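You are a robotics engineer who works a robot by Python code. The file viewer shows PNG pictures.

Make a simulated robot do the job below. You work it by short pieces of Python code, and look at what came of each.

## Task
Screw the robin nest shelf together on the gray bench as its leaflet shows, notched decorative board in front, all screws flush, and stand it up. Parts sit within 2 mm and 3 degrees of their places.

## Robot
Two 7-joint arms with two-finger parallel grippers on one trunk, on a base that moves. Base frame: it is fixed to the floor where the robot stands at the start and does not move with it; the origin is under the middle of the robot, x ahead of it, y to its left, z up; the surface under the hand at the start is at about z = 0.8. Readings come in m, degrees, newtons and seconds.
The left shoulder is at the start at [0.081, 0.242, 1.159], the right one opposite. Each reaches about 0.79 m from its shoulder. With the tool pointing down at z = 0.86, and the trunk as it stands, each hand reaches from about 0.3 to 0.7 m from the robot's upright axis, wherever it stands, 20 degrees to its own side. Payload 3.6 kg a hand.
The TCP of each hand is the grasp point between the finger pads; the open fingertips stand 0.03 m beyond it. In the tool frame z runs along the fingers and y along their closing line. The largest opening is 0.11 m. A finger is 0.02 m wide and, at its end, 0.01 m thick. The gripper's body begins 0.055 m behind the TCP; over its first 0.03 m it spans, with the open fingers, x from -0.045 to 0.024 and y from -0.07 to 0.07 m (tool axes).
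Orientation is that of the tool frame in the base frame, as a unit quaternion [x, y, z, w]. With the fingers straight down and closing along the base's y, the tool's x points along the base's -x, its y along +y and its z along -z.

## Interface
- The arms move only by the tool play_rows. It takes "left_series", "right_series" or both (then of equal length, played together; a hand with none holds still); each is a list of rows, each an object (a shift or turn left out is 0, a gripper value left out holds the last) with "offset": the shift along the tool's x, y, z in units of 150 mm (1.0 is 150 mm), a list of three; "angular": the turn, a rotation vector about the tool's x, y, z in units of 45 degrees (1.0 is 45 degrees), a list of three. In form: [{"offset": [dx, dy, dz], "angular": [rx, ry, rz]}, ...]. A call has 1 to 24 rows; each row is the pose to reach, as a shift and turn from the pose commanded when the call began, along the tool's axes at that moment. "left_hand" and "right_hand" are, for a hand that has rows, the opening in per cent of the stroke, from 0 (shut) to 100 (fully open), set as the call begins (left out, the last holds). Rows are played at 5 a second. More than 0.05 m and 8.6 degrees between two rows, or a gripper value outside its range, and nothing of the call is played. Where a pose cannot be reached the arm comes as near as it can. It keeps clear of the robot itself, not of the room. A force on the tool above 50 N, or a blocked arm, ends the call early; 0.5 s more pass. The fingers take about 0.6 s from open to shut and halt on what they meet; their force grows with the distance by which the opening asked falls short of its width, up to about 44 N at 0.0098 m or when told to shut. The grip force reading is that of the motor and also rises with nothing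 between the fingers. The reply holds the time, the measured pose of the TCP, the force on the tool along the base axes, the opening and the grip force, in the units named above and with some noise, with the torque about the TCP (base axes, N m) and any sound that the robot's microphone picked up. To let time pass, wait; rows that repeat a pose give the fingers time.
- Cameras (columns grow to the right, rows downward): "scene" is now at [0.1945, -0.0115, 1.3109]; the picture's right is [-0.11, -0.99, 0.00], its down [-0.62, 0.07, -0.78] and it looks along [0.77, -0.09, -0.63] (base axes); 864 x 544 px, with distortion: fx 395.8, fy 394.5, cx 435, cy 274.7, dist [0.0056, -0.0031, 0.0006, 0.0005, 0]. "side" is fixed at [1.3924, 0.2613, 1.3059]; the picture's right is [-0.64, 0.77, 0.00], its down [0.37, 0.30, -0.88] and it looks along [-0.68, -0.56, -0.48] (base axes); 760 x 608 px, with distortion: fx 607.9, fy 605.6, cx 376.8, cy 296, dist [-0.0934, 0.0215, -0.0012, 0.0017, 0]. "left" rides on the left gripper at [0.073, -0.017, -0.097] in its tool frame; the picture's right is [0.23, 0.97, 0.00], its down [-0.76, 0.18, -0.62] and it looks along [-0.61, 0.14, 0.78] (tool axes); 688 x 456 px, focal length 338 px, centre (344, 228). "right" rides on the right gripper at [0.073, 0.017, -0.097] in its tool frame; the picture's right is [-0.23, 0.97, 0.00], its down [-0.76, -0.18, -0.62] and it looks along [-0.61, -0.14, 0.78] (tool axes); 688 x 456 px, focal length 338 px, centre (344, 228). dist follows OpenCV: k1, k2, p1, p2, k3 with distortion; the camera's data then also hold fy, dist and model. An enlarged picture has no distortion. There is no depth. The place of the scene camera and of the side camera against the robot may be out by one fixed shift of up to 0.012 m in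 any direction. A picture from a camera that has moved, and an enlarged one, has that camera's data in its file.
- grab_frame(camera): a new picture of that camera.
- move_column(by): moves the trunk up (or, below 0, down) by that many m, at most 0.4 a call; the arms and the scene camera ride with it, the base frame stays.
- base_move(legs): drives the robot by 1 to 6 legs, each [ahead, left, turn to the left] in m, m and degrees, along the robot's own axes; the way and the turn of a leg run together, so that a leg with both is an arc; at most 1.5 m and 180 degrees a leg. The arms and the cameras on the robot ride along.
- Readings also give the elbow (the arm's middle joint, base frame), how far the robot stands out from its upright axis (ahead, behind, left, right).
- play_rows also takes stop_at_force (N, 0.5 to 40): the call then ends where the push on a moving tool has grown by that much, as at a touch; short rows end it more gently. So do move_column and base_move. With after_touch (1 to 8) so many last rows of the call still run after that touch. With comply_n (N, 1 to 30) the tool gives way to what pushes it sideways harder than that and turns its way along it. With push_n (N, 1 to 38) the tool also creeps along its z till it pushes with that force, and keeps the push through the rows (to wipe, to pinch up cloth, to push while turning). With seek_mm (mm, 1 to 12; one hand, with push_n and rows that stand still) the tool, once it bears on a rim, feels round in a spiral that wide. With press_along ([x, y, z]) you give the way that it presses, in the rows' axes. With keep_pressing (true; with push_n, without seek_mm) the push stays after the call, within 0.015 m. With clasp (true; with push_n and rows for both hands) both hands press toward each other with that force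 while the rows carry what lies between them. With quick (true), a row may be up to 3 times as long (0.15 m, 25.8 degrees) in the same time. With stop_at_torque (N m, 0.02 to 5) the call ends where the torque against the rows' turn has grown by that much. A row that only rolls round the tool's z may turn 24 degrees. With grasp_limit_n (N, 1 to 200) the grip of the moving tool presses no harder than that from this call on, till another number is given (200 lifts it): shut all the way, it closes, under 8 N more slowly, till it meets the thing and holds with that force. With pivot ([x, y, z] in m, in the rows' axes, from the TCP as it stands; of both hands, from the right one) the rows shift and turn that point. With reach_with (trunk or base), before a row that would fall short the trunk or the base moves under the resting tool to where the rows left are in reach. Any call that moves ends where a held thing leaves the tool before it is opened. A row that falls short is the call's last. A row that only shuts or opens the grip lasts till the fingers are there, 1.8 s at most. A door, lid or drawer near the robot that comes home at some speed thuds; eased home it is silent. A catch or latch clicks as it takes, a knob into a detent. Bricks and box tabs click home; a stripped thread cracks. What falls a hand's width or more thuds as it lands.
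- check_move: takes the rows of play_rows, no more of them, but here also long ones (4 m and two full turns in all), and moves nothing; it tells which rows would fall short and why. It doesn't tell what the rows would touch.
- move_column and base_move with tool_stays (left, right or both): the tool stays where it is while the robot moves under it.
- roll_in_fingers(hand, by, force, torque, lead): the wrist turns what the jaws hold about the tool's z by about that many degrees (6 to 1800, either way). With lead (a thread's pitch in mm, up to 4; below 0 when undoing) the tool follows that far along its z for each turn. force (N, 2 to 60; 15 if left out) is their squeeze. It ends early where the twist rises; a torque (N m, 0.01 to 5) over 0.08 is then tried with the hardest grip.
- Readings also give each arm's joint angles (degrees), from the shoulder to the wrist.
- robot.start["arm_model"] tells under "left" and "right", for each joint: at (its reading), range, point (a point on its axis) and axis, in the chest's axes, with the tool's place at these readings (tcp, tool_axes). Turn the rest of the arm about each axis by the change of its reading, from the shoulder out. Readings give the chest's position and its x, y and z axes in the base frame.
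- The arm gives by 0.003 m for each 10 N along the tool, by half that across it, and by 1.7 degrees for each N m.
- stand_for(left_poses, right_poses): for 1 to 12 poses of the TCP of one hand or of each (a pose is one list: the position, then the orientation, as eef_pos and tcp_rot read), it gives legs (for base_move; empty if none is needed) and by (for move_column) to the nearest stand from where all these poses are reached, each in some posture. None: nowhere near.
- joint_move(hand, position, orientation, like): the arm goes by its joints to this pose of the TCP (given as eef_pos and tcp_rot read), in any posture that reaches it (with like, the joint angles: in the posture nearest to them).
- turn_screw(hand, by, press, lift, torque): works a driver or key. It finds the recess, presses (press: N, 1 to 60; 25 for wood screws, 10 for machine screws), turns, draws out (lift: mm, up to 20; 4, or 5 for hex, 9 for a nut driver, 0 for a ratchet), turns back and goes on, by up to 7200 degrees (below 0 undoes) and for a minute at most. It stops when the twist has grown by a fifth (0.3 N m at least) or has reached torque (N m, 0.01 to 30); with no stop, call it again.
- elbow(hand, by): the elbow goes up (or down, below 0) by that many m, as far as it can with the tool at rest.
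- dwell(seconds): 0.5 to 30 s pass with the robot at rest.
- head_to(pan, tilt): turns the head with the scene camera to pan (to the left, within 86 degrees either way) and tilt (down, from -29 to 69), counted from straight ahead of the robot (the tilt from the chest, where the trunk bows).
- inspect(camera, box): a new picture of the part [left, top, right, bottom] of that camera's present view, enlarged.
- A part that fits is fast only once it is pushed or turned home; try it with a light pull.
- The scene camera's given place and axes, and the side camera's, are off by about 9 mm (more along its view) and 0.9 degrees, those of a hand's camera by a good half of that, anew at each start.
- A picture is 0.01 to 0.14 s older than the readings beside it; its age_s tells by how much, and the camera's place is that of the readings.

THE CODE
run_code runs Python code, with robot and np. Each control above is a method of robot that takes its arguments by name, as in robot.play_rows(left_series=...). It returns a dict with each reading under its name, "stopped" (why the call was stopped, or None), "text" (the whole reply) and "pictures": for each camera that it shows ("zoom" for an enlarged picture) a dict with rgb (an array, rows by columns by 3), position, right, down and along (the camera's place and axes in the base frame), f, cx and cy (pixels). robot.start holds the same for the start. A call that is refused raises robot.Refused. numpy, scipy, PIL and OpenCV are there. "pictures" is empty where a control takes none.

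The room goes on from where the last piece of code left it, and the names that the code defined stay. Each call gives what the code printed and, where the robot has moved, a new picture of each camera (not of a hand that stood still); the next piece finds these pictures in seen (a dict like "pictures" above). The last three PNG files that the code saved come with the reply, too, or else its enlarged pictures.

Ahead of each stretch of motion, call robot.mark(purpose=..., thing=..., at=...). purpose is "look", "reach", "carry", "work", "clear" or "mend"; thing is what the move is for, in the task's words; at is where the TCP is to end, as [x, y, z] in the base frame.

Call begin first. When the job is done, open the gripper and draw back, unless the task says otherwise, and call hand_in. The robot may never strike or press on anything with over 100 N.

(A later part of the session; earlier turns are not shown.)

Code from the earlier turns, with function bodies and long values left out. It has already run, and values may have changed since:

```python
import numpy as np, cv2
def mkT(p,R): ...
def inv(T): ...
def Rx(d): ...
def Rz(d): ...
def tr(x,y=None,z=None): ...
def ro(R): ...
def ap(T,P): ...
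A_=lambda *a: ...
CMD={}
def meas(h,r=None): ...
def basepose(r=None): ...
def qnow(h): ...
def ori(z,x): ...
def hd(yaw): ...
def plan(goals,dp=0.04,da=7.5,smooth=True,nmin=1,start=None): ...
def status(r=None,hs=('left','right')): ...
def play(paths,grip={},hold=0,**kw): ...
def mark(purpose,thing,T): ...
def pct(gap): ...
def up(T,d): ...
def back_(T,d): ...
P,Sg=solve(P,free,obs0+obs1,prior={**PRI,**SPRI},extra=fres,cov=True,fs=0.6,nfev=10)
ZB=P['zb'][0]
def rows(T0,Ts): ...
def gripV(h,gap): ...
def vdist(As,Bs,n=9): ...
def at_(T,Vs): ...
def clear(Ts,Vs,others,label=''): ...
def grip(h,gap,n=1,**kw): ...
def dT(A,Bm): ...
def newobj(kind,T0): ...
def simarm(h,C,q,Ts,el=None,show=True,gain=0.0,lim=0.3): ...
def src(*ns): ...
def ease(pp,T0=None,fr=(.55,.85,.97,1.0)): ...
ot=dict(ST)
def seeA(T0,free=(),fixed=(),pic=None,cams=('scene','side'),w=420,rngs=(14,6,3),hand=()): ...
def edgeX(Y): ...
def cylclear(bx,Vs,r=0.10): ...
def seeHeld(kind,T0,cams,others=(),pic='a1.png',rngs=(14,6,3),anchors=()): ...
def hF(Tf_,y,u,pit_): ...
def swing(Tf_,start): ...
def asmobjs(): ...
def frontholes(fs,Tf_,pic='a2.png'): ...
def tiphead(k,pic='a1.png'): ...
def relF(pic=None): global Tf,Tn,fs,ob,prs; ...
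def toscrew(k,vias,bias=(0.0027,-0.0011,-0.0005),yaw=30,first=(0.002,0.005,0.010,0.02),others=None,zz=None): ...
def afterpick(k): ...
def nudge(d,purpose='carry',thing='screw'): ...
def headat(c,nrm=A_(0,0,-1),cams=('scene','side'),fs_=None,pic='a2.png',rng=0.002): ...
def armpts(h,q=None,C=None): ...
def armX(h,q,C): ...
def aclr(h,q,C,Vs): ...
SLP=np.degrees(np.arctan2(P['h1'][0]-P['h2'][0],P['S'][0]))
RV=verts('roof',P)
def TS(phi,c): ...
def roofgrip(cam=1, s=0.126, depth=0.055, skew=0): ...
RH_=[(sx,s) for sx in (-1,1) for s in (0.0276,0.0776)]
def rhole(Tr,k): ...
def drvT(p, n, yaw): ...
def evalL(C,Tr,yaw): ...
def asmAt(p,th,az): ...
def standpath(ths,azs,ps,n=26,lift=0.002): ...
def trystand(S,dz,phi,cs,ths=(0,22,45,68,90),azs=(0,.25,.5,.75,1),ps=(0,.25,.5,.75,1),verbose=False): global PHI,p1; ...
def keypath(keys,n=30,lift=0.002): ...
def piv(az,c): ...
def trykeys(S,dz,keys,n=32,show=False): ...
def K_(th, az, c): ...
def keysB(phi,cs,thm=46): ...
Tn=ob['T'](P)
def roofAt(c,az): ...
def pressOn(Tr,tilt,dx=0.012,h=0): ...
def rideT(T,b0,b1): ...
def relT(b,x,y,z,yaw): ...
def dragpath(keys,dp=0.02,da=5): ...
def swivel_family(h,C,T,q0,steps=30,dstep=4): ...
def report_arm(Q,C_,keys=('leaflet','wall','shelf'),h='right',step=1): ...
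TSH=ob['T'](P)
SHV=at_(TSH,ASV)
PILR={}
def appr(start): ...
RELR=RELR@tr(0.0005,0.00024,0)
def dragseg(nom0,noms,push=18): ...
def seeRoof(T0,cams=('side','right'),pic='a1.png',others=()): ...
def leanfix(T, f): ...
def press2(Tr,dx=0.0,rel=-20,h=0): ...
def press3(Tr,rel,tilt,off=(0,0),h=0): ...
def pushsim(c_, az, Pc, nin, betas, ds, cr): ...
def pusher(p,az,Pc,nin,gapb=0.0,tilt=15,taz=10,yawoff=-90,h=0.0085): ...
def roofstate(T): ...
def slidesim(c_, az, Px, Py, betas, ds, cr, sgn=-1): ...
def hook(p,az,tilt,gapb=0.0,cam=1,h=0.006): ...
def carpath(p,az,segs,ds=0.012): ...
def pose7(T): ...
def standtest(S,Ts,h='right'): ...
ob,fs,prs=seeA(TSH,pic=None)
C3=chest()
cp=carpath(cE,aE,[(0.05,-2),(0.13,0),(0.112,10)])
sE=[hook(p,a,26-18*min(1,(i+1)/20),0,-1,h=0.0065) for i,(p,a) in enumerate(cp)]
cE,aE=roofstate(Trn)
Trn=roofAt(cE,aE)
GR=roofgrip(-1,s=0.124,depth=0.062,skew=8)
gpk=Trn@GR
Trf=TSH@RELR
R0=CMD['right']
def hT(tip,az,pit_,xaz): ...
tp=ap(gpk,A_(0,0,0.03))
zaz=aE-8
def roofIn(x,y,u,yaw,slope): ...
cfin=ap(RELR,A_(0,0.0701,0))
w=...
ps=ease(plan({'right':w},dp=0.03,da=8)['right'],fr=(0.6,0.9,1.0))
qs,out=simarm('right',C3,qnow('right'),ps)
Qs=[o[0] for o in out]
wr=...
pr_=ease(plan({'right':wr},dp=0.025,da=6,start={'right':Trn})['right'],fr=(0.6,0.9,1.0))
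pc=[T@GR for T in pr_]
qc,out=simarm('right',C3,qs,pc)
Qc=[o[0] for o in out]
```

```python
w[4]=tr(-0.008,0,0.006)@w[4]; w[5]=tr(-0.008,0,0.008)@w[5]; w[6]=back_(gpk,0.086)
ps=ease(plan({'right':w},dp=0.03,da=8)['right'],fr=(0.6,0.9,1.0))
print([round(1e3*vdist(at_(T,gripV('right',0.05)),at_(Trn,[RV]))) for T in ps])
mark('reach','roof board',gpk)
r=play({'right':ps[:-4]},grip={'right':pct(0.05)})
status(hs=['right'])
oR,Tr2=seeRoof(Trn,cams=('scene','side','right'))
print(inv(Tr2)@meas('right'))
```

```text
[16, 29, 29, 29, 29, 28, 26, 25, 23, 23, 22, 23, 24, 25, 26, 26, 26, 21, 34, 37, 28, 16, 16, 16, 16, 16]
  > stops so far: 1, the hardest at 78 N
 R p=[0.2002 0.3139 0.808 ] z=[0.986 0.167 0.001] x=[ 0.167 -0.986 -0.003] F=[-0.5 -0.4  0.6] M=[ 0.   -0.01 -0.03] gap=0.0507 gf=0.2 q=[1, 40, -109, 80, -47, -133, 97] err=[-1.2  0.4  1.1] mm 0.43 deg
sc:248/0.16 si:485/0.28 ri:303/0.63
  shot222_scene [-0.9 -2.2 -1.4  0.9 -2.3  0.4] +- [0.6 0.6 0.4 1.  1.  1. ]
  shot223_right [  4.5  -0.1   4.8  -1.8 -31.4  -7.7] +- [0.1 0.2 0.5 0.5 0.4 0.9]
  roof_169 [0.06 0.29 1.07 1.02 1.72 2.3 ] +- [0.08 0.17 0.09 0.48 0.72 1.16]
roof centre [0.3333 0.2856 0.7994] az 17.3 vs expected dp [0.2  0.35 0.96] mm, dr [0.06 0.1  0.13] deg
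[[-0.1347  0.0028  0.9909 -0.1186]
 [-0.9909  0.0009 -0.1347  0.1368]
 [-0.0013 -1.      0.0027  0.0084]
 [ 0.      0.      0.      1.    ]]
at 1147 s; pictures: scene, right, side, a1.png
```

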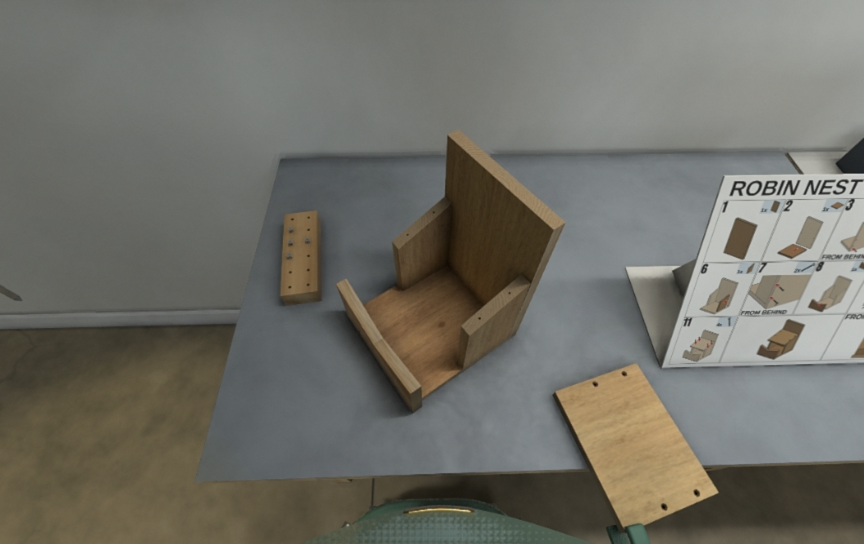

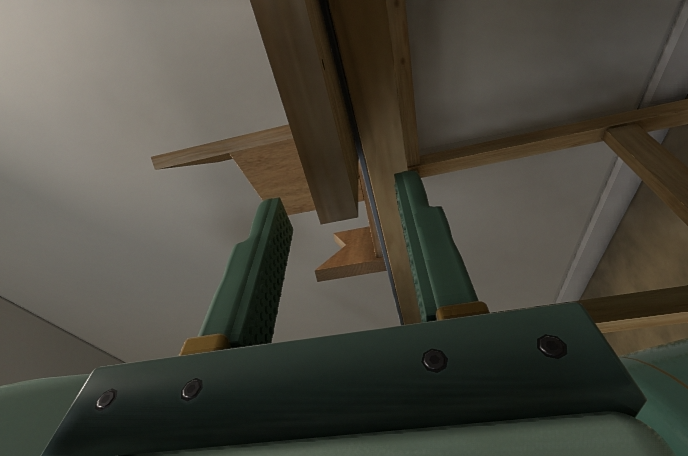

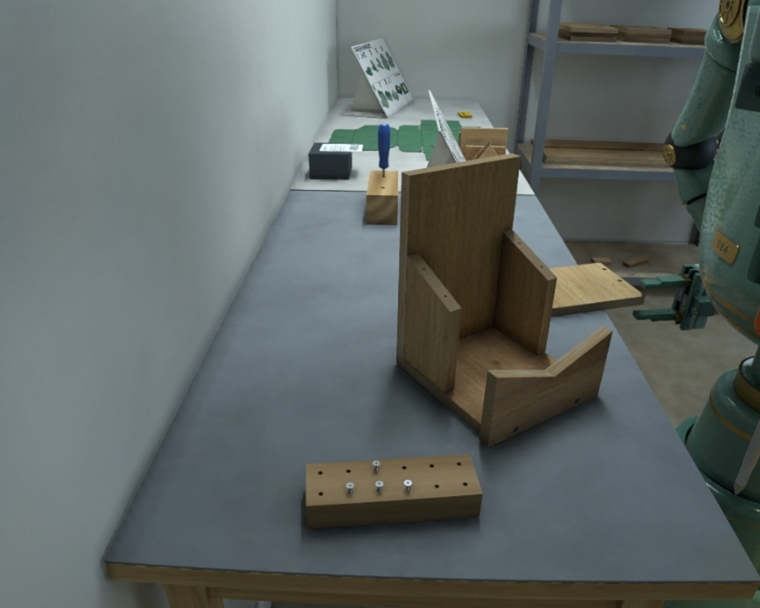

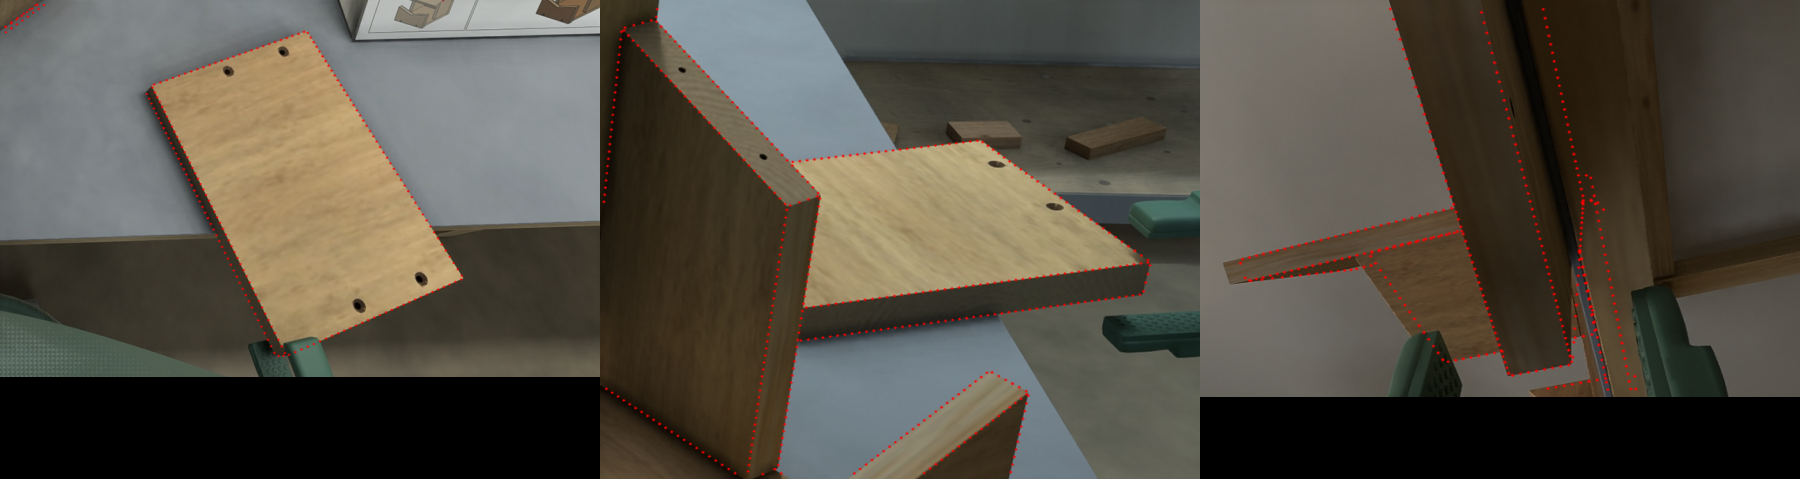

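```python
r=play({'right':[up(T,0.0005) for T in ps[-4:]]})
status(hs=['right'])
grip('right',0.0)
status(hs=['right'])
mark('carry','roof board',Trf@GR)
R0=CMD['right']
r=play({'right':[up(R0,h_) for h_ in (0.004,0.014,0.03,0.04)]})
status(hs=['right'])
oR,fs,prs=seeHeld('roof',meas('right')@inv(GR),('scene','side'),pic='a1.png',others=asmobjs())
GRm=inv(oR['T'](P))@meas('right'); print(GRm,dT(GRm,GR))
```

```text
> stops so far: 1, the hardest at 78 N
 R p=[0.2589 0.3227 0.8087] z=[0.986 0.167 0.001] x=[ 0.167 -0.986 -0.003] F=[-0.5 -0.2 -1.2] M=[-0.01  0.01  0.01] gap=0.0507 gf=0.0 q=[10, 41, -112, 84, -46, -126, 92] err=[ 0.5 -0.2  1.3] mm 0.43 deg
  > left_mean force: [-0.08, -0.01, -3.35]
  > right_mean force: [0.06, -0.48, 1.01]
  > stops so far: 1, the hardest at 78 N
 R p=[0.2591 0.3228 0.8088] z=[ 0.986  0.165 -0.002] x=[ 0.165 -0.986  0.001] F=[ 1.3 -0.3  2.1] M=[-0.   -0.04  0.  ] gap=0.0170 gf=44.3 q=[10, 41, -112, 84, -46, -126, 92] err=[ 0.7 -0.1  1.4] mm 0.31 deg
  > stops so far: 1, the hardest at 78 N
 R p=[0.2591 0.3214 0.8477] z=[ 0.986  0.167 -0.005] x=[ 0.166 -0.986 -0.002] F=[ 1.4 -0.  -1.6] M=[0.11 0.09 0.01] gap=0.0170 gf=44.2 q=[12, 46, -114, 96, -48, -126, 86] err=[ 0.7 -1.5  0.3] mm 0.51 deg
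sc:241/0.15 si:348/0.21
  shot224_scene [-1.4 -1.9 -1.5  1.2 -1.9  0.8] +- [0.6 0.6 0.5 1.  1.  1.1]
  roof_170 [-1.17  1.14 -1.1   1.05  0.45 -5.09] +- [0.14 0.25 0.13 0.66 1.3  1.57]
[[-0.1341  0.0001  0.991  -0.0599]
 [-0.991  -0.0012 -0.1341  0.1264]
 [ 0.0011 -1.      0.0003  0.0096]
 [ 0.      0.      0.      1.    ]] dp [ 0.48 -1.74  1.04] mm, dr [-0.07 -0.01  0.29] deg
at 1150 s; pictures: scene, right, side, a1.png
```

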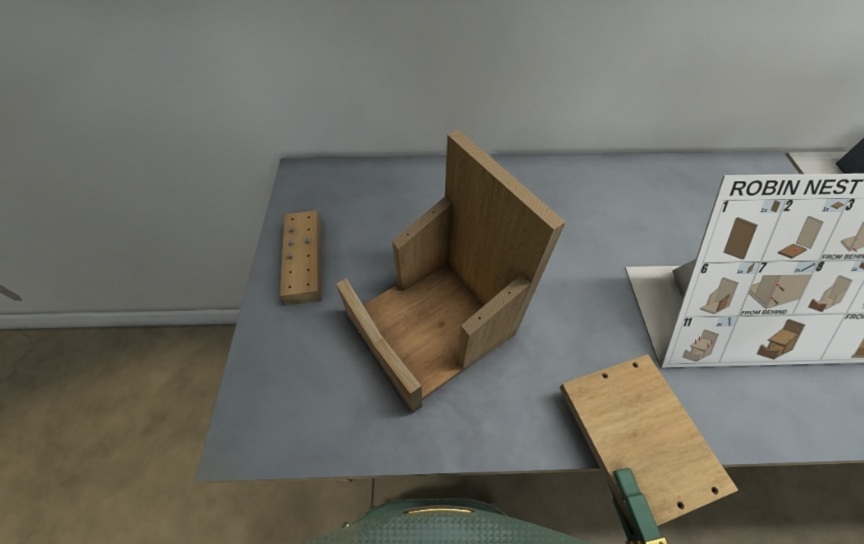

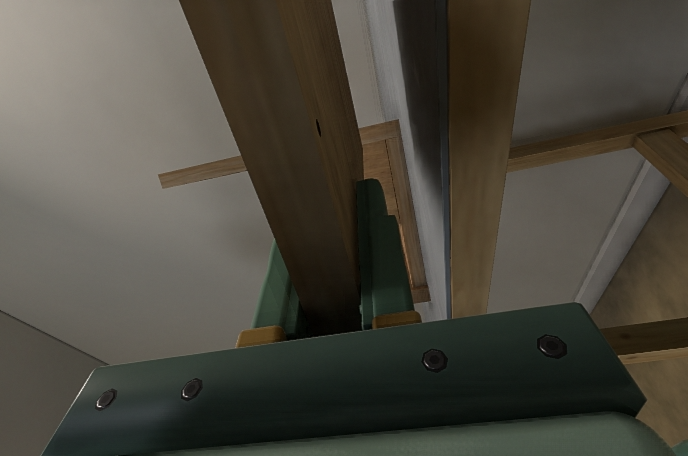

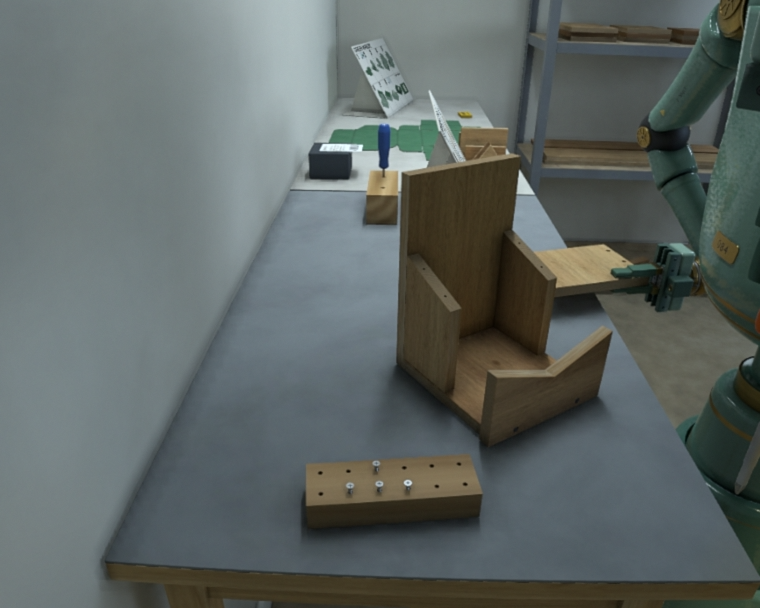

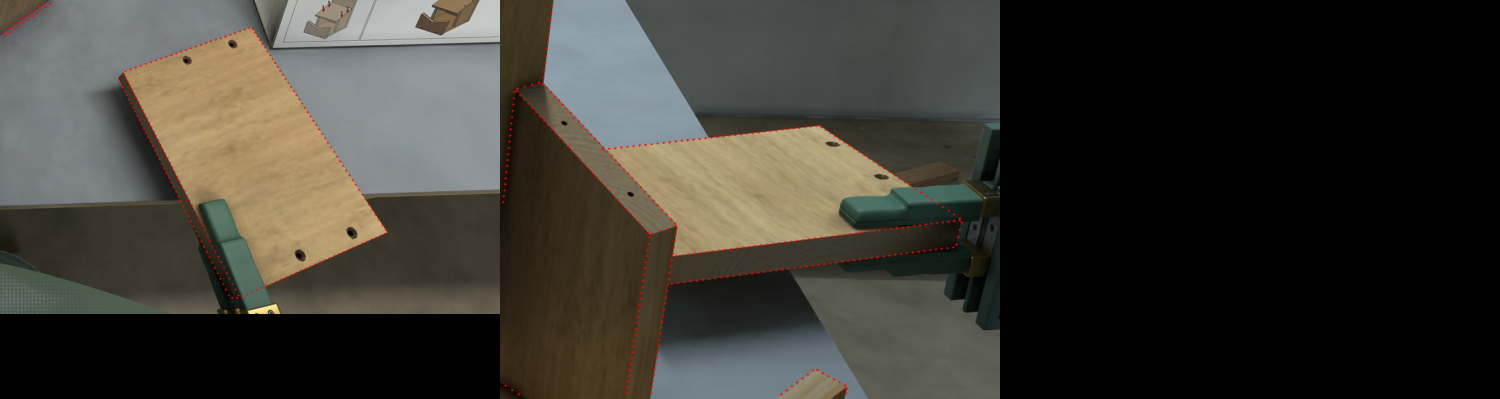

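```python
GRm[2,3]=0.0090
Tr_now=CMD['right']@inv(GRm)
wr2=wr[1:-1]+[Trf@tr(0,0.005,0.007)]
pr_=ease(plan({'right':wr2},dp=0.025,da=6,start={'right':Tr_now})['right'],fr=(0.6,0.9,1.0))
pc=[T@GRm for T in pr_]
qc,out=simarm('right',C3,qnow('right'),pc); print(len(pc),report_arm([o[0] for o in out],C3,keys=('leaflet','bench','shelf')))
clear(pr_,[RV],{'back':SHV[:1],'sides':SHV[2:4],'leaf':ot['leaflet']})
r=play({'right':pc})
status(hs=['right'])
RELRv=RELR.copy()
def relR(pic=None,hand=()):
    global ob,fs,prs,Tn,Tr_
    ob,fs,prs=seeA(TSH,free=[oR],pic=pic,hand=hand)
    Tn=ob['T'](P); Tr_=oR['T'](P); E=inv(Tn@RELR)@Tr_
    hs={k_:(ap(inv(Tn@RELR),ap(Tr_,A_(k_[0]*0.0837,k_[1],0)))-ap(inv(RELR),PILR[k_]))*1000 for k_ in RH_}
    print('shelf',dT(Tn,TSH),'\n roof err',dT(E,np.eye(4)),'\n holes-pilots',{k_:v.round(2).tolist() for k_,v in hs.items()})
    return E
oR=newobj('roof',meas('right')@inv(GRm))
E=relR(pic='a1.png')
```

```text
R err 0.000 end [20, 28, -85, 106, -64, -65, 10] min [17, 28, -129, 100, -116, -123, 10] max [42, 74, -85, 124, -53, -48, 83] elbow [0.22 0.2  1.01] wrist [0.28 0.47 0.93]
24 {'leaflet': 167, 'bench': 42, 'shelf': 83}
clear  24 {'back': '8@23', 'sides': '7@23', 'leaf': '58@0'}
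  > stops so far: 1, the hardest at 78 N
 R p=[0.4454 0.5573 0.9421] z=[0.888 0.457 0.05 ] x=[ 0.41  -0.836  0.365] F=[ 0.2  0.9 -2. ] M=[0.05 0.11 0.02] gap=0.0170 gf=44.1 q=[24, 28, -89, 106, -61, -69, 13] err=[ 1.1 -0.1  0.3] mm 0.12 deg
sc:578/0.19 sc:482/0.19 sc:577/0.18 sc:266/0.24 sc:410/0.21 sc:403/0.21 si:681/0.36 si:724/0.23 si:761/0.36 si:663/0.41 si:526/0.26 si:571/0.33
  shot225_scene [ 1.3  0.6  0.1  1.6 -0.1 -0.9] +- [0.2 0.1 0.1 0.3 0.3 0.2]
  back_172 [-0.01 -0.    0.05  0.26 -0.46 -0.14] +- [0.02 0.06 0.05 0.16 0.12 0.14]
  roof_171 [-1.22 -3.86 -0.77 -1.01 -3.3   3.73] +- [0.02 0.06 0.03 0.28 0.3  0.22]
shelf dp [0.06 0.03 0.05] mm, dr [ 0.01 -0.03 -0.01] deg 
 roof err dp [-1.98  2.3   5.34] mm, dr [-0.05 -0.21  0.21] deg 
 holes-pilots {(-1, 0.0276): [-2.63, 2.02, 5.02], (-1, 0.0776): [-2.66, 1.96, 5.05], (1, 0.0276): [-1.68, 2.64, 5.66], (1, 0.0776): [-1.86, 2.59, 5.65]}
at 1156 s; pictures: scene, right, side, a1.png
```

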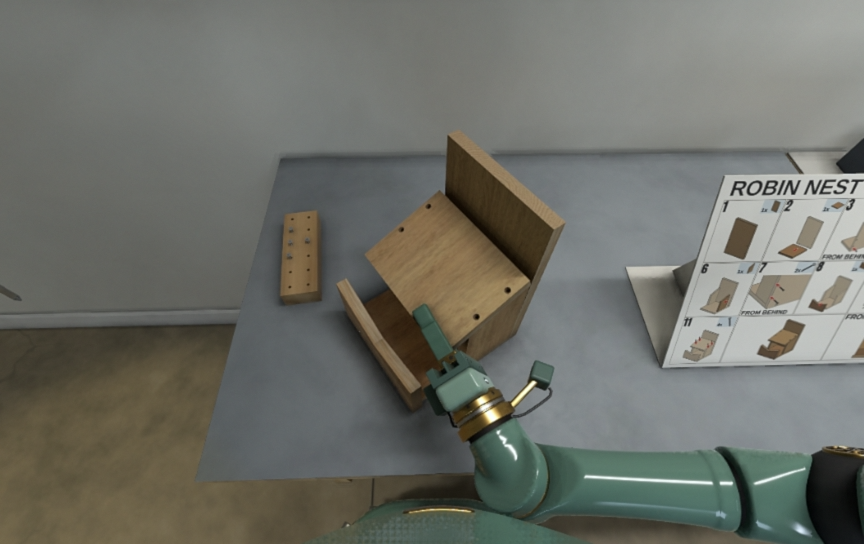

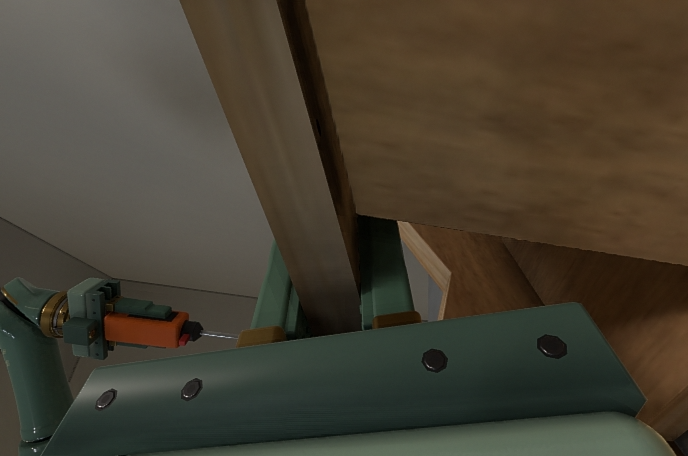

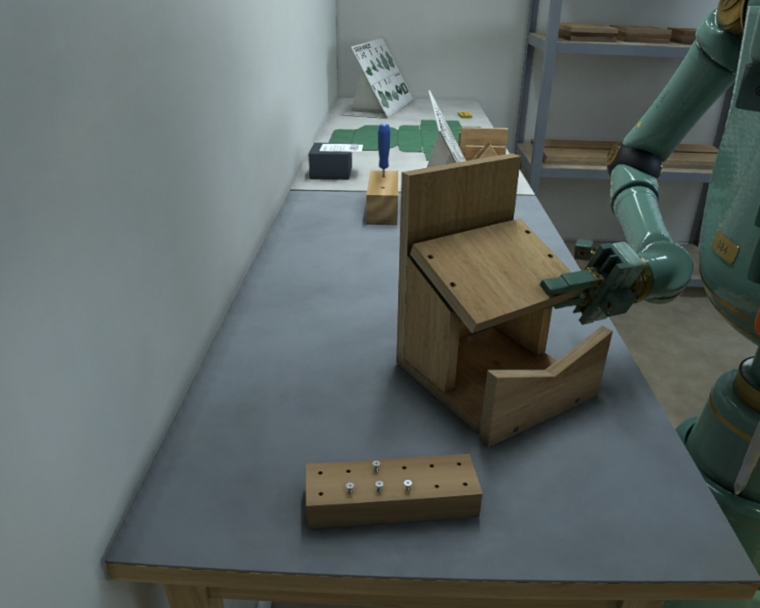

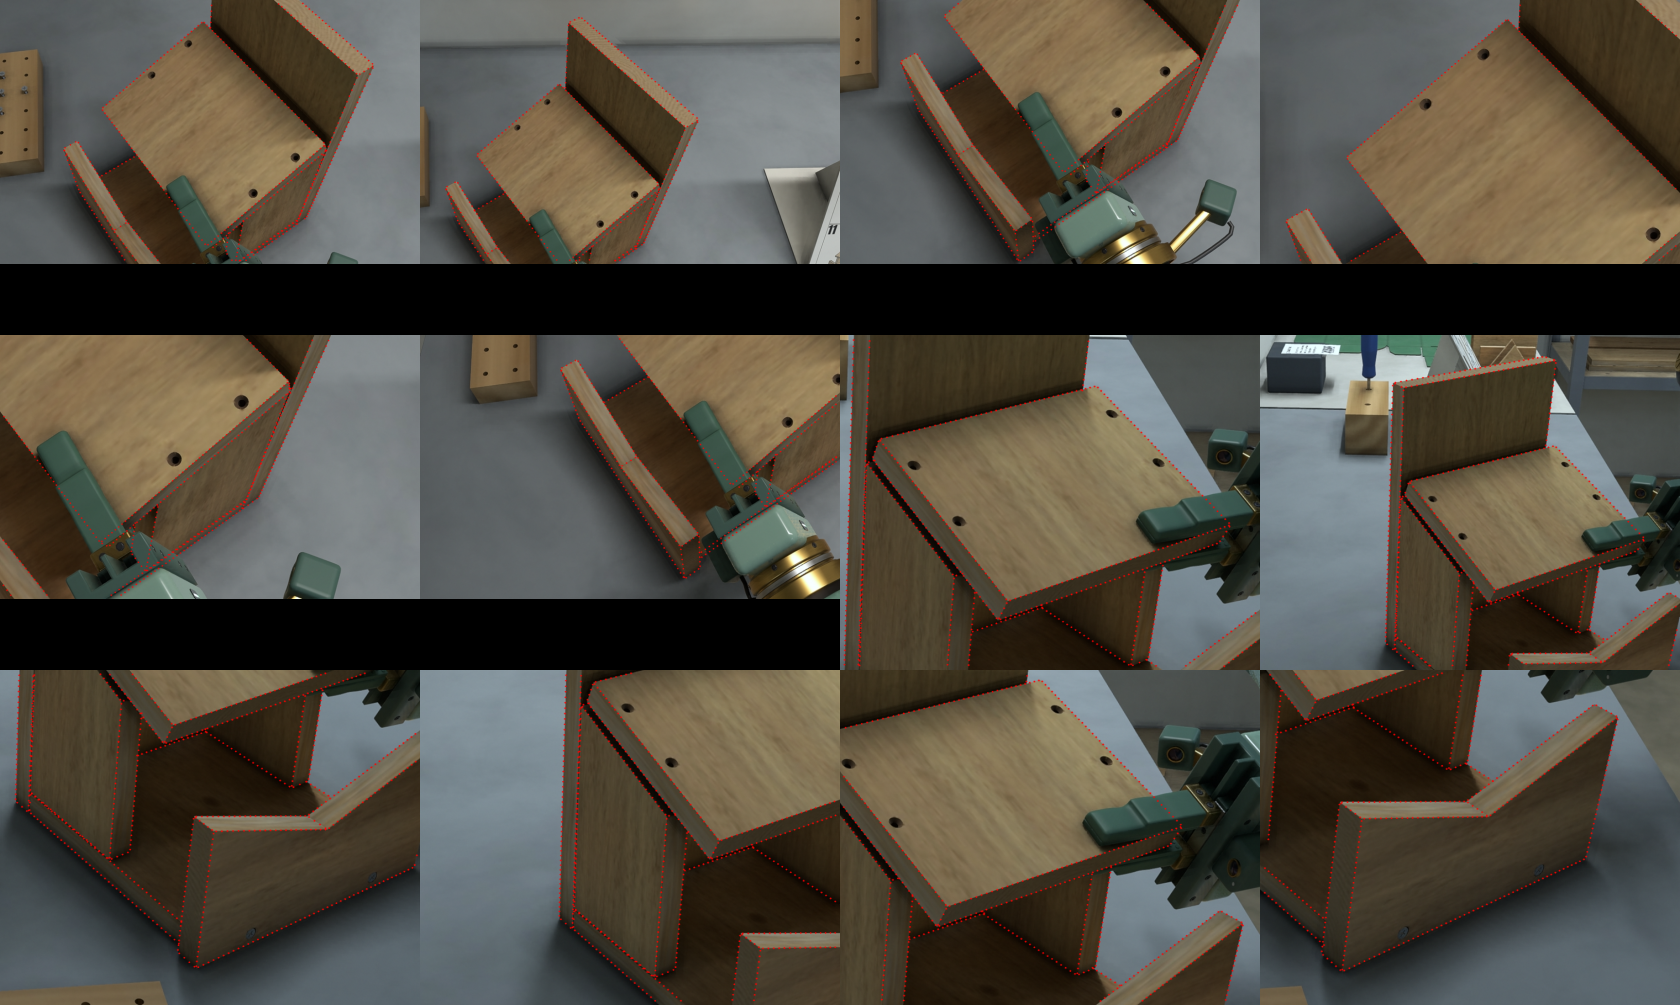

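```python
status()
src('relR')
print(CMD)
print(Tr_, Trf, TSH, RELR)
print(RH_, PILR)
```

```text
L p=[0.4441 0.9927 1.1979] z=[-0.003 -0.    -1.   ] x=[ 0.663  0.749 -0.002] F=[ 0.6  0.1 -3.8] M=[-0.01 -0.03 -0.01] gap=0.0417 gf=43.9 q=[107, 86, -84, 115, 150, -136, -50] err=[0.8 1.1 0.4] mm 0.34 deg
 R p=[0.4454 0.5573 0.9421] z=[0.888 0.457 0.05 ] x=[ 0.41  -0.836  0.365] F=[ 0.2  0.9 -2. ] M=[0.05 0.11 0.02] gap=0.0170 gf=44.1 q=[24, 28, -89, 106, -61, -69, 13] err=[ 1.1 -0.1  0.3] mm 0.12 deg
relR (pic=None, hand=()) | seeA TSH oR L1 pic, hand ('free', 'pic', 'hand') (4) un3 =>ob =>fs =>prs | ob 'T' [] P (1) =>Tn oR 'T' [] P (1) =>Tr_ inv Tn RELR @ (1) Tr_ @ =>E | RH_ k_ bmap0 for =>k_, k_ ap inv Tn RELR @ (1) ap Tr_ A_ k_ 0 [] 0.0837 * k_ 1 [] 0 (3) (2) (2) ap inv RELR (1) PILR k_ [] (2) - 1000 * map_add2 << END =>hs =>k_ | print 'shelf' dT Tn TSH (2) '\n roof err' dT E np .eye 4 (1) (2) '\n holes-pilots' hs .items (0) k_ v bmap0 for un2 =>k_, v k_, v .round 2 (1) .tolist (0) map_add2 << END =>v =>k_ (6) ; | E RET  

{'left': array([[ 0.6581,  0.7529, -0.0028,  0.4433],
       [ 0.7529, -0.6581, -0.0003,  0.9916],
       [-0.0021, -0.0019, -1.    ,  1.1975],
       [ 0.    ,  0.    ,  0.    ,  1.    ]]), 'right': array([[ 0.4088,  0.2087,  0.8884,  0.4443],
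       [-0.8359, -0.305 ,  0.4563,  0.5574],
       [ 0.3662, -0.9292,  0.0497,  0.9418],
       [ 0.    ,  0.    ,  0.    ,  1.    ]])}
[[ 0.823  -0.5271 -0.2118  0.562 ]
 [ 0.5681  0.7653  0.3026  0.4877]
 [ 0.0026 -0.3693  0.9293  0.9796]
 [ 0.      0.      0.      1.    ]] [[ 0.8256 -0.5246 -0.208   0.566 ]
 [ 0.5643  0.7675  0.3042  0.4855]
 [ 0.     -0.3685  0.9296  0.9754]
 [ 0.      0.      0.      1.    ]] [[ 0.8256 -0.5643  0.0016  0.566 ]
 [ 0.5643  0.8256 -0.0025  0.4853]
 [ 0.      0.0029  1.      0.7977]
 [ 0.      0.      0.      1.    ]] [[ 1.      0.      0.      0.0001]
 [ 0.      0.9285  0.3712  0.0006]
 [ 0.     -0.3712  0.9285  0.1777]
 [ 0.      0.      0.      1.    ]]
[(-1, 0.0276), (-1, 0.0776), (1, 0.0276), (1, 0.0776)] {(-1, 0.0276): array([-0.083 ,  0.0262,  0.1674]), (-1, 0.0776): array([-0.0832,  0.0727,  0.1488]), (1, 0.0276): array([0.0834, 0.0262, 0.1674]), (1, 0.0776): array([0.0834, 0.0727, 0.1488])}
at 1156 s; pictures: none, as the robot has not moved
```

```python
for n in ['seeA','play','plan','ease','mark','nudge','toscrew','tiphead','pickonly','afterpick','drawout','carry','aimS','drive','headoff','headat','bit','finish','flush','rhole','drvT','rows','grip','shoot','zoomat','mosaic','save']:
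    try: src(n)
    except Exception as e: print(n,e)
E=relR()
```

```text
0 yaw, y0 - i 1 + * n / + z, i 1 + * A_ 0 0 -1 (3) n, i - 1 - * + (3) app << END =>p =>i + g L1 + =>w | plan 'left' w bmap1 dp ('dp',) (2) 'left' [] =>pl lerpT L0 pl 0 [] 0.4 (3) L1 ease pl (1) + =>pl | others if_false clear pl SCR others 'screw' (4) ; clear pl gripV 'left' 0.042 (2) DRV + others (3) ; | pl RET 

aimS (fs, hole, nrm=array([ 0.,  0., -1.]), cams=('scene', 'side', 'left'), pic='a2.png', rng=0.003) | meas 'left' (1) =>TL bit fs None True cams c L0 for =>c, c fs contains_op0 if_true << c app << END =>c ('pic', 'quiet', 'cams') (4) un3 =>tip, ax =>vs 0.6 ax * 0.4 TL :3 2 T2 [] 0.015 TL :3 0 T2 [] * + * + =>ax, ax np .linalg .norm ax (1) /= =>ax | tip 0.0026 ax * - =>hc | 'left' cams contains_op0 if_false vs zoomat full 'left' (1) np .array hc, hole L2 (1) (2) L1 + =>vs | tri3 vs, hc ax RH 0.0034 rng ('hide', 'rng') (6) un4 =>H, q1 =>r1, u1 tri3 vs, hole nrm RC 0.002 0.5 ('rng', 'plane') (6) un4 =>O_ =>q2 =>r2 =>u2 | H SL 0.0026 + ax * + =>pt | print '  head' q1, r1 'vs shaft' H, hc - 1000.0 * .round 2 (1) '\n  hole' q2 r2 'vs model' O_ hole - 1000.0 * .round 2 (1) (10) ; | pic if_false save np .hstack zip vs, u1 u2 (3) v a b L0 for un3 =>v =>a =>b mk v a b L2 H O_ + 2 / 100 (4) app << END =>b =>a =>v (1) pic (2) ; | pt O_ H, ax T4 RET  

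drive () | mark 'work' 'screw' CMD 'left' [] tr 0 0 0.04 (3) @ (3) ; | LAST 'r' [] 'time_s' [] =>t0 | took robot .turn_screw 'left' 7200 25 15 ('hand', 'by', 'press', 'lift') (4) (1) =>r | print 'took' r 'time_s' [] t0 - (2) ; status (0) ; sync 'left' (1) ; return_const0

headoff (fs, hole, pic='a2.png', cams=('scene', 'side', 'left')) | bit fs None True cams c L0 for =>c, c 'left' bool(!=) if_true << c app << END =>c ('pic', 'quiet', 'cams') (4) un3 =>tip, ax =>vs | tip 0.0026 ax * - =>hc | 'left' cams contains_op0 if_false vs zoomat full 'left' (1) np .array hc, hole L2 (1) (2) L1 + =>vs | tri3 vs, hc ax RH 0.0034 0.003 ('hide', 'rng') (6) un4 =>H, q1 =>r1, u1 | print '  head' q1, r1 'vs hole' H, hole - 1000.0 * .round 2 (1) (5) ; | pic if_false save np .hstack zip vs, u1 (2) v a L0 for un2 =>v, a mk v, a L1 H, hole + 2 / 100 (4) app << END =>a =>v (1) pic (2) ; | H, ax T2 RET  

headat (c, nrm=array([ 0.,  0., -1.]), cams=('scene', 'side'), fs_=None, pic='a2.png', rng=0.002) | fs_ copy1 if_true ; cams n_ bmap0 for =>n_, n_ full n_ (1) map_add2 << END =>n_ =>fs_ | cams n_ L0 for =>n_ zoomat fs_, n_ [] np .array c L1 (1) 8 (3) app << END =>vs =>n_ | tri3 vs, c nrm RH rng 0.3 ('rng', 'plane') (6) un4 =>H, q =>r_, uv | print 'head' q, r_ H, c - 1000 * .round 2 (1) (4) ; | pic if_false save np .hstack zip vs, uv (2) v a L0 for un2 =>v, a mk v, a L1 c 45 (4) app << END =>a =>v (1) pic (2) ; | H RET   

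bit (fs, pic='a2.png', rng=0.005, segs=((0.009, 0.02, 0.003), (0.026, 0.046, 0.00338), (0.046, 0.066, 0.00338)), cams=None, quiet=False) | meas 'left' (1) =>TL L0 =>A L0 =>bb L0 =>vs, TL :3 0 T2 [] TL :3 1 T2 [] =>y, x | fs .items (0) for un2 =>c, f | cams if_false c, cams contains_op1 if_false << | zoomat f np .array ap TL TIP L0 (0, 0, 0.045) ext + (2) ap TL TIP L0 (0, 0, 0.07) ext - (2) L2 (1) (2) =>v, vs .append v (1) ; | cyloff v ap TL TIP L0 (0, 0, 0.026) ext - (2) ap TL TIP L0 (0, 0, 0.06) ext - (2) 0.00338 rng (5) un3 =>o0 =>nr =>q L0 =>out | segs for un3 =>lo =>hi =>rad | cyloff v ap TL TIP 0 0 lo L3 - (2) o0 nr * + ap TL TIP 0 0 hi L3 - (2) o0 nr * + rad 0.0012 (5) un3 =>o_ =>n2 =>q o_ o0 += =>o_ lo hi + 2 / =>s | 8333.333333333334 =>wq | A .append np .array nr x @ nr y @ s nr * x @ s nr * y @ L4 (1) wq * (1) ; bb .append o_ wq * (1) ; out .append round o_ 1000.0 * 2 (2) (1) ; << | END | quiet if_false << print '  bit' c out 'q %.1f' q % nr .round 2 (1) (5) ; << | END | A L0 (333.3333333333333, 0, 0, 0) ext L0 (0, 333.3333333333333, 0, 0) ext L0 (0, 0, 100.0, 0) ext L0 (0, 0, 0, 100.0) ext L4 += =>A, bb 0 L1 4 * += =>bb | np .linalg .lstsq np .array A (1) np .array bb (1) None ('rcond',) (3) 0 [] =>d | ap TL TIP (2) d 0 [] x * + d 1 [] y * + =>tip TL :3 2 T2 [] d 2 [] x * - d 3 [] y * - =>ax | print '  tip' tip .round 4 (1) 'vs cmd' tip ap CMD 'left' [] TIP (2) - 1000.0 * .round 2 (1) 'axis' ax .round 3 (1) (6) ; | pic if_false save mosaic vs v L0 for =>v draw v L0 P np .array tip tip 0.05 ax * - L2 (1) ('pts3',) (4) app << END =>v len vs (1) 700 (3) pic (2) ; | tip ax vs T3 RET 

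finish () | LAST 'r' [] 'time_s' [] =>t0 yawof meas 'left' (1) (1) =>y0 | mark 'work' 'screw' CMD 'left' [] tr 0 0 0.02 (3) @ (3) ; | took robot .turn_screw 'left' 7200 25 4 ('hand', 'by', 'press', 'lift') (4) (1) =>r print 'took' r 'time_s' [] t0 - 'turned' yawof meas 'left' (1) (1) y0 - (4) ; status (0) ; sync 'left' (1) ; return_const0

flush (fs, c, nrm, cams=('scene', 'side'), hide=None, label='') | cams k_ L0 for =>k_ inview fs, k_ [] np .array c L1 (1) (2) 0 [] if_true << zoomat fs, k_ [] np .array c L1 (1) 8 ('pad',) (3) app << END =>vs =>k_ | tri3 vs, c nrm RH hide 0.0012 ('hide', 'rng') (6) un4 =>H, q1 =>r1, u1 | H, c - =>d print label, q1 r1 'off' d 1000.0 * .round 2 (1) 'proud %.2f' d unary_negative nrm @ 1000.0 * % (6) ; | zip vs, u1 (2) v a L0 for un2 =>v, a mk v, a L1 c 45 (4) app << END =>a =>v RET  

rhole (Tr, k) ap Tr A_ k 0 [] 0.0837 * k 1 [] 0.0172 (3) (2) RET

drvT (p, n, yaw) | ori n unary_negative hd yaw (1) (2) =>R mkT np .array p (1) R TIP @ - R (2) RET

rows (T0, Ts) | L0 =>out np .zeros 3 (1) =>prev | Ts for =>T | inv T0 (1) T @ =>d logR d :3 :3 T2 [] (1) =>w np .linalg .norm w (1) =>n | n 1e-06 bool(>) if_false min w, w 1 2 np .pi * n / - * T2 prev T1 <c> make_function set_function_attribute8 ('key',) (2) =>w | w =>prev out .append d :3 3 T2 [] 0.15 / x L0 for =>x float x (1) app << END =>x np .degrees w (1) 45 / x L0 for =>x float x (1) app << END =>x ('offset', 'angular') bconst_key_map2 (1) ; << | END | out RET   {np .linalg .norm x prev - (1) RET}

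grip (h, gap, n=1, **kw) play h CMD h [] L1 n * bmap1 h pct gap (1) bmap1 T2 bmap0 kw dict_merge1 (1) RET

shoot (cam, targets, objs, f=None) | f copy1 if_true ; full cam (1) =>f L0 =>out | targets for =>tg | isinstance tg dict (2) if_false samp objV tg P (2) (1) >> np .array tg float (2) =>X inview f, X (2) =>m | m .sum (0) min 6 len X (1) (2) bool(>=) if_true << out .append zoomat f, X m [] 14 ('pad',) (3) objs T2 (1) ; << | END | out RET

zoomat (f, X, pad=12, minw=None) | pj f camT f P (2) X (3) =>uv, f 'rgb' [] .shape None 2 [:] un2 =>h, w np .maximum uv .min 0 (1) pad - 0 (2) =>lo np .minimum uv .max 0 (1) pad + w, h L2 (2) =>hi | lo, hi + 2 / =>c np .maximum hi, lo - minw if_not_none np .array w, h L2 (1) 6.0 / >> minw, minw h * w / L2 (2) =>sz np .clip c, sz 2 / - 0 w, h L2 sz - (3) =>lo, lo sz + =>hi | zoomv f 'cam' [] lo 0 [] lo 1 [] hi 0 [] hi 1 [] L4 (2) RET

mosaic (ims, cols=2, w=700) | ims i L0 for =>i cv2 .resize i, w int i .shape 0 [] w * i .shape 1 [] / (1) T2 cv2 .INTER_AREA ('interpolation',) (3) app << END =>ims =>i | max <c> make_function ims (0) (1) =>h len ims (1) cols + 1 - cols // =>rows | np .zeros rows, h * cols, w * 3 T3 np .uint8 (2) =>M | enumerate ims (1) for un2 =>k, i i, M k, cols // h * k, cols // h * i .shape 0 [] + bslice2 k, cols % w * k, cols % 1 + w * bslice2 T2 []= << END | M RET  {| return_generator ; .0 for =>i, i .shape 0 [] yield_value0 ; << END return_const1 | (3) reraise1}

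save (img, name) Image .fromarray img (1) .save name (1) ; return_const0

sc:572/0.18 sc:483/0.20 sc:577/0.18 sc:271/0.22 sc:408/0.21 sc:404/0.24 si:669/0.36 si:726/0.23 si:766/0.36 si:659/0.41 si:527/0.27 si:570/0.33
  shot225_scene [ 1.2  0.6  0.1  1.6 -0.1 -1. ] +- [0.2 0.1 0.1 0.3 0.3 0.2]
  back_173 [-0.   -0.    0.05  0.28 -0.46 -0.13] +- [0.02 0.06 0.05 0.16 0.12 0.14]
  roof_171 [-1.22 -3.85 -0.77 -0.97 -3.27  3.69] +- [0.02 0.06 0.03 0.28 0.3  0.22]
shelf dp [0.06 0.04 0.05] mm, dr [ 0.02 -0.03 -0.01] deg 
 roof err dp [-1.98  2.3   5.34] mm, dr [-0.05 -0.21  0.21] deg 
 holes-pilots {(-1, 0.0276): [-2.63, 2.03, 5.03], (-1, 0.0776): [-2.66, 1.97, 5.06], (1, 0.0276): [-1.68, 2.64, 5.65], (1, 0.0776): [-1.86, 2.59, 5.65]}
at 1156 s; pictures: 2704_zoom.png, 2705_zoom.png, 2706_zoom.png
```

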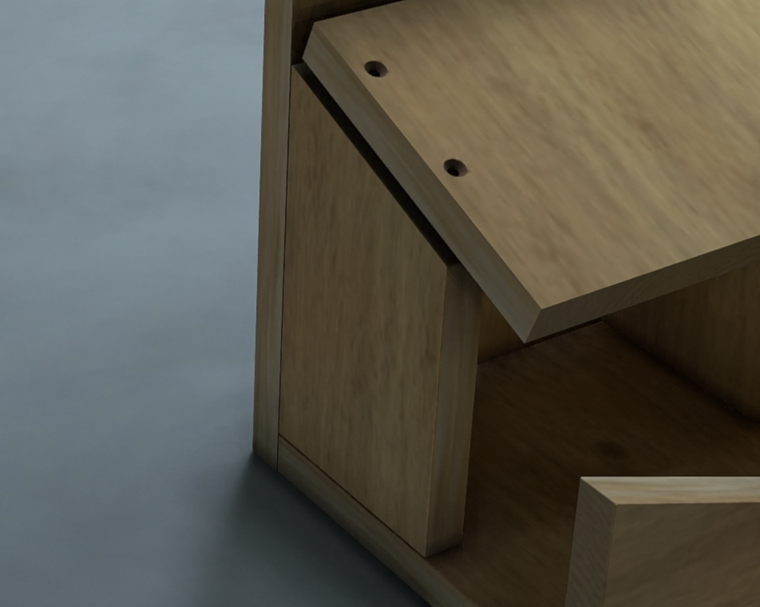

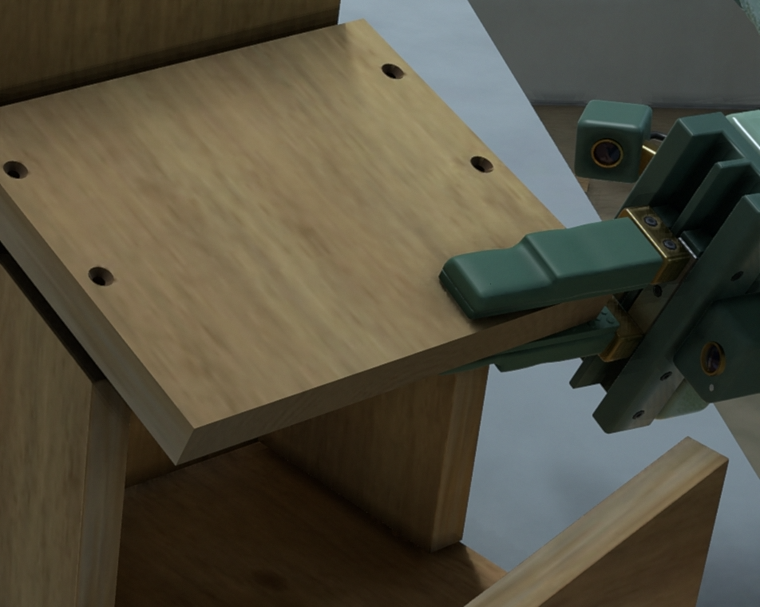

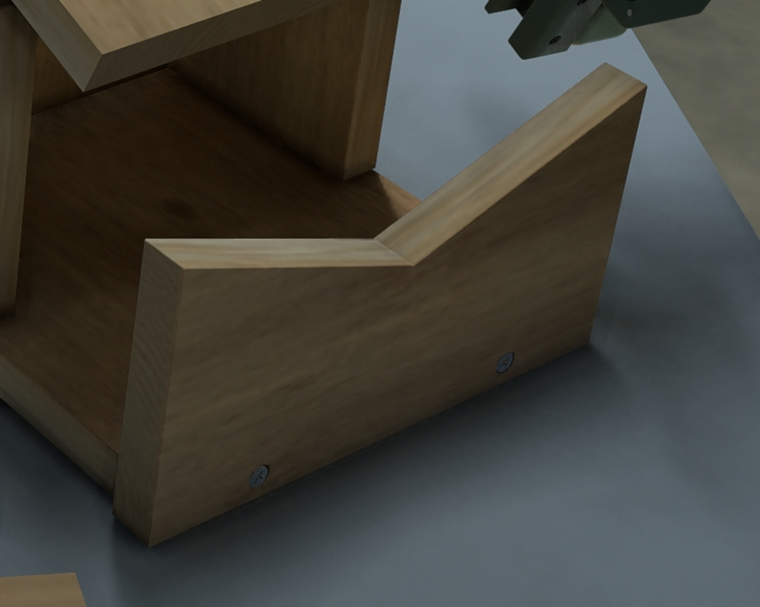

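```python
for n in ['play','plan','ease','mark','nudge','toscrew','tiphead','pickonly']:
    try: src(n)
    except Exception as e: print(n,e)
```

```text
play (paths, grip={}, hold=0, **kw) | paths .items (0) h p bmap0 for un2 =>h, p h list p (1) p -1 [] L1 hold * + map_add2 << END =>paths =>h =>p len next iter paths .values (0) (1) (1) (1) =>n int np .ceil n 24 / (1) (1) =>k np .linspace 0 n, k 1 + (3) .round (0) .astype int (1) =>cuts | zip cuts, cuts 1 None [:] (2) for un2 =>a, b | paths .items (0) h p bmap0 for un2 =>h, p h '_series' + rows CMD h [] p, a b [:] (2) map_add2 << END =>args =>h =>p | a 0 bool(==) if_false args .update grip .items (0) h g bmap0 for un2 =>h, g h '_hand' + float g (1) map_add2 << END =>g =>h (1) ; | took robot .play_rows () bmap0 args dict_merge1 kw dict_merge1 (1) (1) =>r | paths .items (0) for un2 =>h, p p, b 1 - [] CMD h []= << END | r 'stopped' [] if_true 'push_n' kw contains_op0 if_true 'comply_n' kw contains_op0 if_true << | sync paths (0) ; | r 'stopped' [] if_true << ; | r RET | END | r RET   

plan (goals, dp=0.04, da=7.5, smooth=True, nmin=1, start=None) | start copy1 if_true ; CMD =>start, goals .items (0) h w bmap0 for un2 =>h, w h dense start, h [] isinstance w list (2) if_false w >> w L1 dp, da smooth (5) map_add2 << END =>D =>h =>w | max int np .ceil max <c> make_function D .values (0) (0) (1) 1e-06 - (1) (1) nmin (2) =>n np .arange 1 n 1 + (2) n / =>f | n 4 bool(>=) if_false f =>f | D .items (0) h d bmap0 for un2 =>h, d h, d 0 [] f (1) map_add2 << END =>d =>h RET   {| return_generator ; .0 for =>d, d 1 [] yield_value0 ; << END return_const1 | (3) reraise1}

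ease (pp, T0=None, fr=(0.55, 0.85, 0.97, 1.0)) | len pp (1) 1 bool(>) if_false pp -2 [] >> T0 =>a | list pp None -1 [:] (1) fr f L0 for =>f lerpT a, pp -1 [] f (3) app << END =>f + RET 

mark (purpose, thing, T) robot .mark purpose, thing W np .ndim T (1) 2 bool(==) if_false T :3 3 T2 [] >> T (1) x L0 for =>x float x (1) app << END =>x ('purpose', 'thing', 'at') (3) ; return_const0 

nudge (d, purpose='carry', thing='screw') | CMD 'left' [] =>L0 tr np .array d (1) (1) L0 @ =>g | mark purpose, thing g (3) ; | play 'left' lerpT L0, g 0.5 (3) lerpT L0, g 0.9 (3) g L3 bmap1 (1) ; return_const0

toscrew (k, vias, bias=(0.0027, -0.0011, -0.0005), yaw=30, first=(0.002, 0.005, 0.01, 0.02), others=None, zz=None) | CMD 'left' [] =>L0 yawof L0 (1) =>y0 | L0 :3 2 T2 [] =>z0 | first h_ L0 for =>h_ back_ L0, h_ (2) app << END =>pre =>h_ | zz if_not_none zlean yaw (1) >> zz =>zz | tipT HD k [] A_ 0 0 0.0055 (3) + np .array bias (1) + yaw, zz (3) =>g | len vias (1) =>n | back_ L0 0.045 (2) L1 enumerate vias (1) i p L0 for un2 =>i, p tipT p, y0 yaw, y0 - i 1 + * n / + z0 1 i 1 + n / - * zz, i 1 + * n / + (3) app << END =>p =>i + up g 0.03 (2) g L2 + =>w | pre ease plan 'left' w bmap1 0.04 'left' pre -1 [] bmap1 ('dp', 'start') (3) 'left' [] (1) + =>pl | others if_false clear pl len first (1) 1 + None [:] gripV 'left' 0.042 (2) DRV + others (3) ; | simarm 'left' chest (0) qnow 'left' (1) pl (4) ; | pl RET  

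tiphead (k, pic='a1.png') | ('scene', 'side', 'left') n_ bmap0 for =>n_, n_ full n_ (1) map_add2 << END =>fs =>n_ | bit fs, pic True ('pic', 'quiet') (3) un3 =>tip, ax =>vs | HD k [] =>c ('scene', 'side', 'left') n_ L0 for =>n_ zoomat fs, n_ [] np .array c L1 (1) 8 (3) app << END =>vs =>n_ | tri3 vs, c A_ 0 0 -1 (3) RH 0.002 0.5 ('rng', 'plane') (6) un4 =>H, q =>r_, uv print q, r_ 'tip-head' tip, H - 1000 * .round 2 (1) (4) ; | tip, ax H T3 RET  

pickonly () | LAST 'r' [] 'time_s' [] =>t0 yawof meas 'left' (1) (1) =>y0 | mark 'work' 'screw' up CMD 'left' [] 0.015 (2) (3) ; | took robot .turn_screw 'left' 90 6 20 ('hand', 'by', 'press', 'lift') (4) (1) =>r sync 'left' (1) ; | print 'took %.1f s, turned %.1f' r 'time_s' [] t0 - yawof meas 'left' (1) (1) y0 - T2 % (1) ; status 'left' L1 ('hs',) (1) ; return_const0
at 1156 s; pictures: none, as the robot has not moved
```

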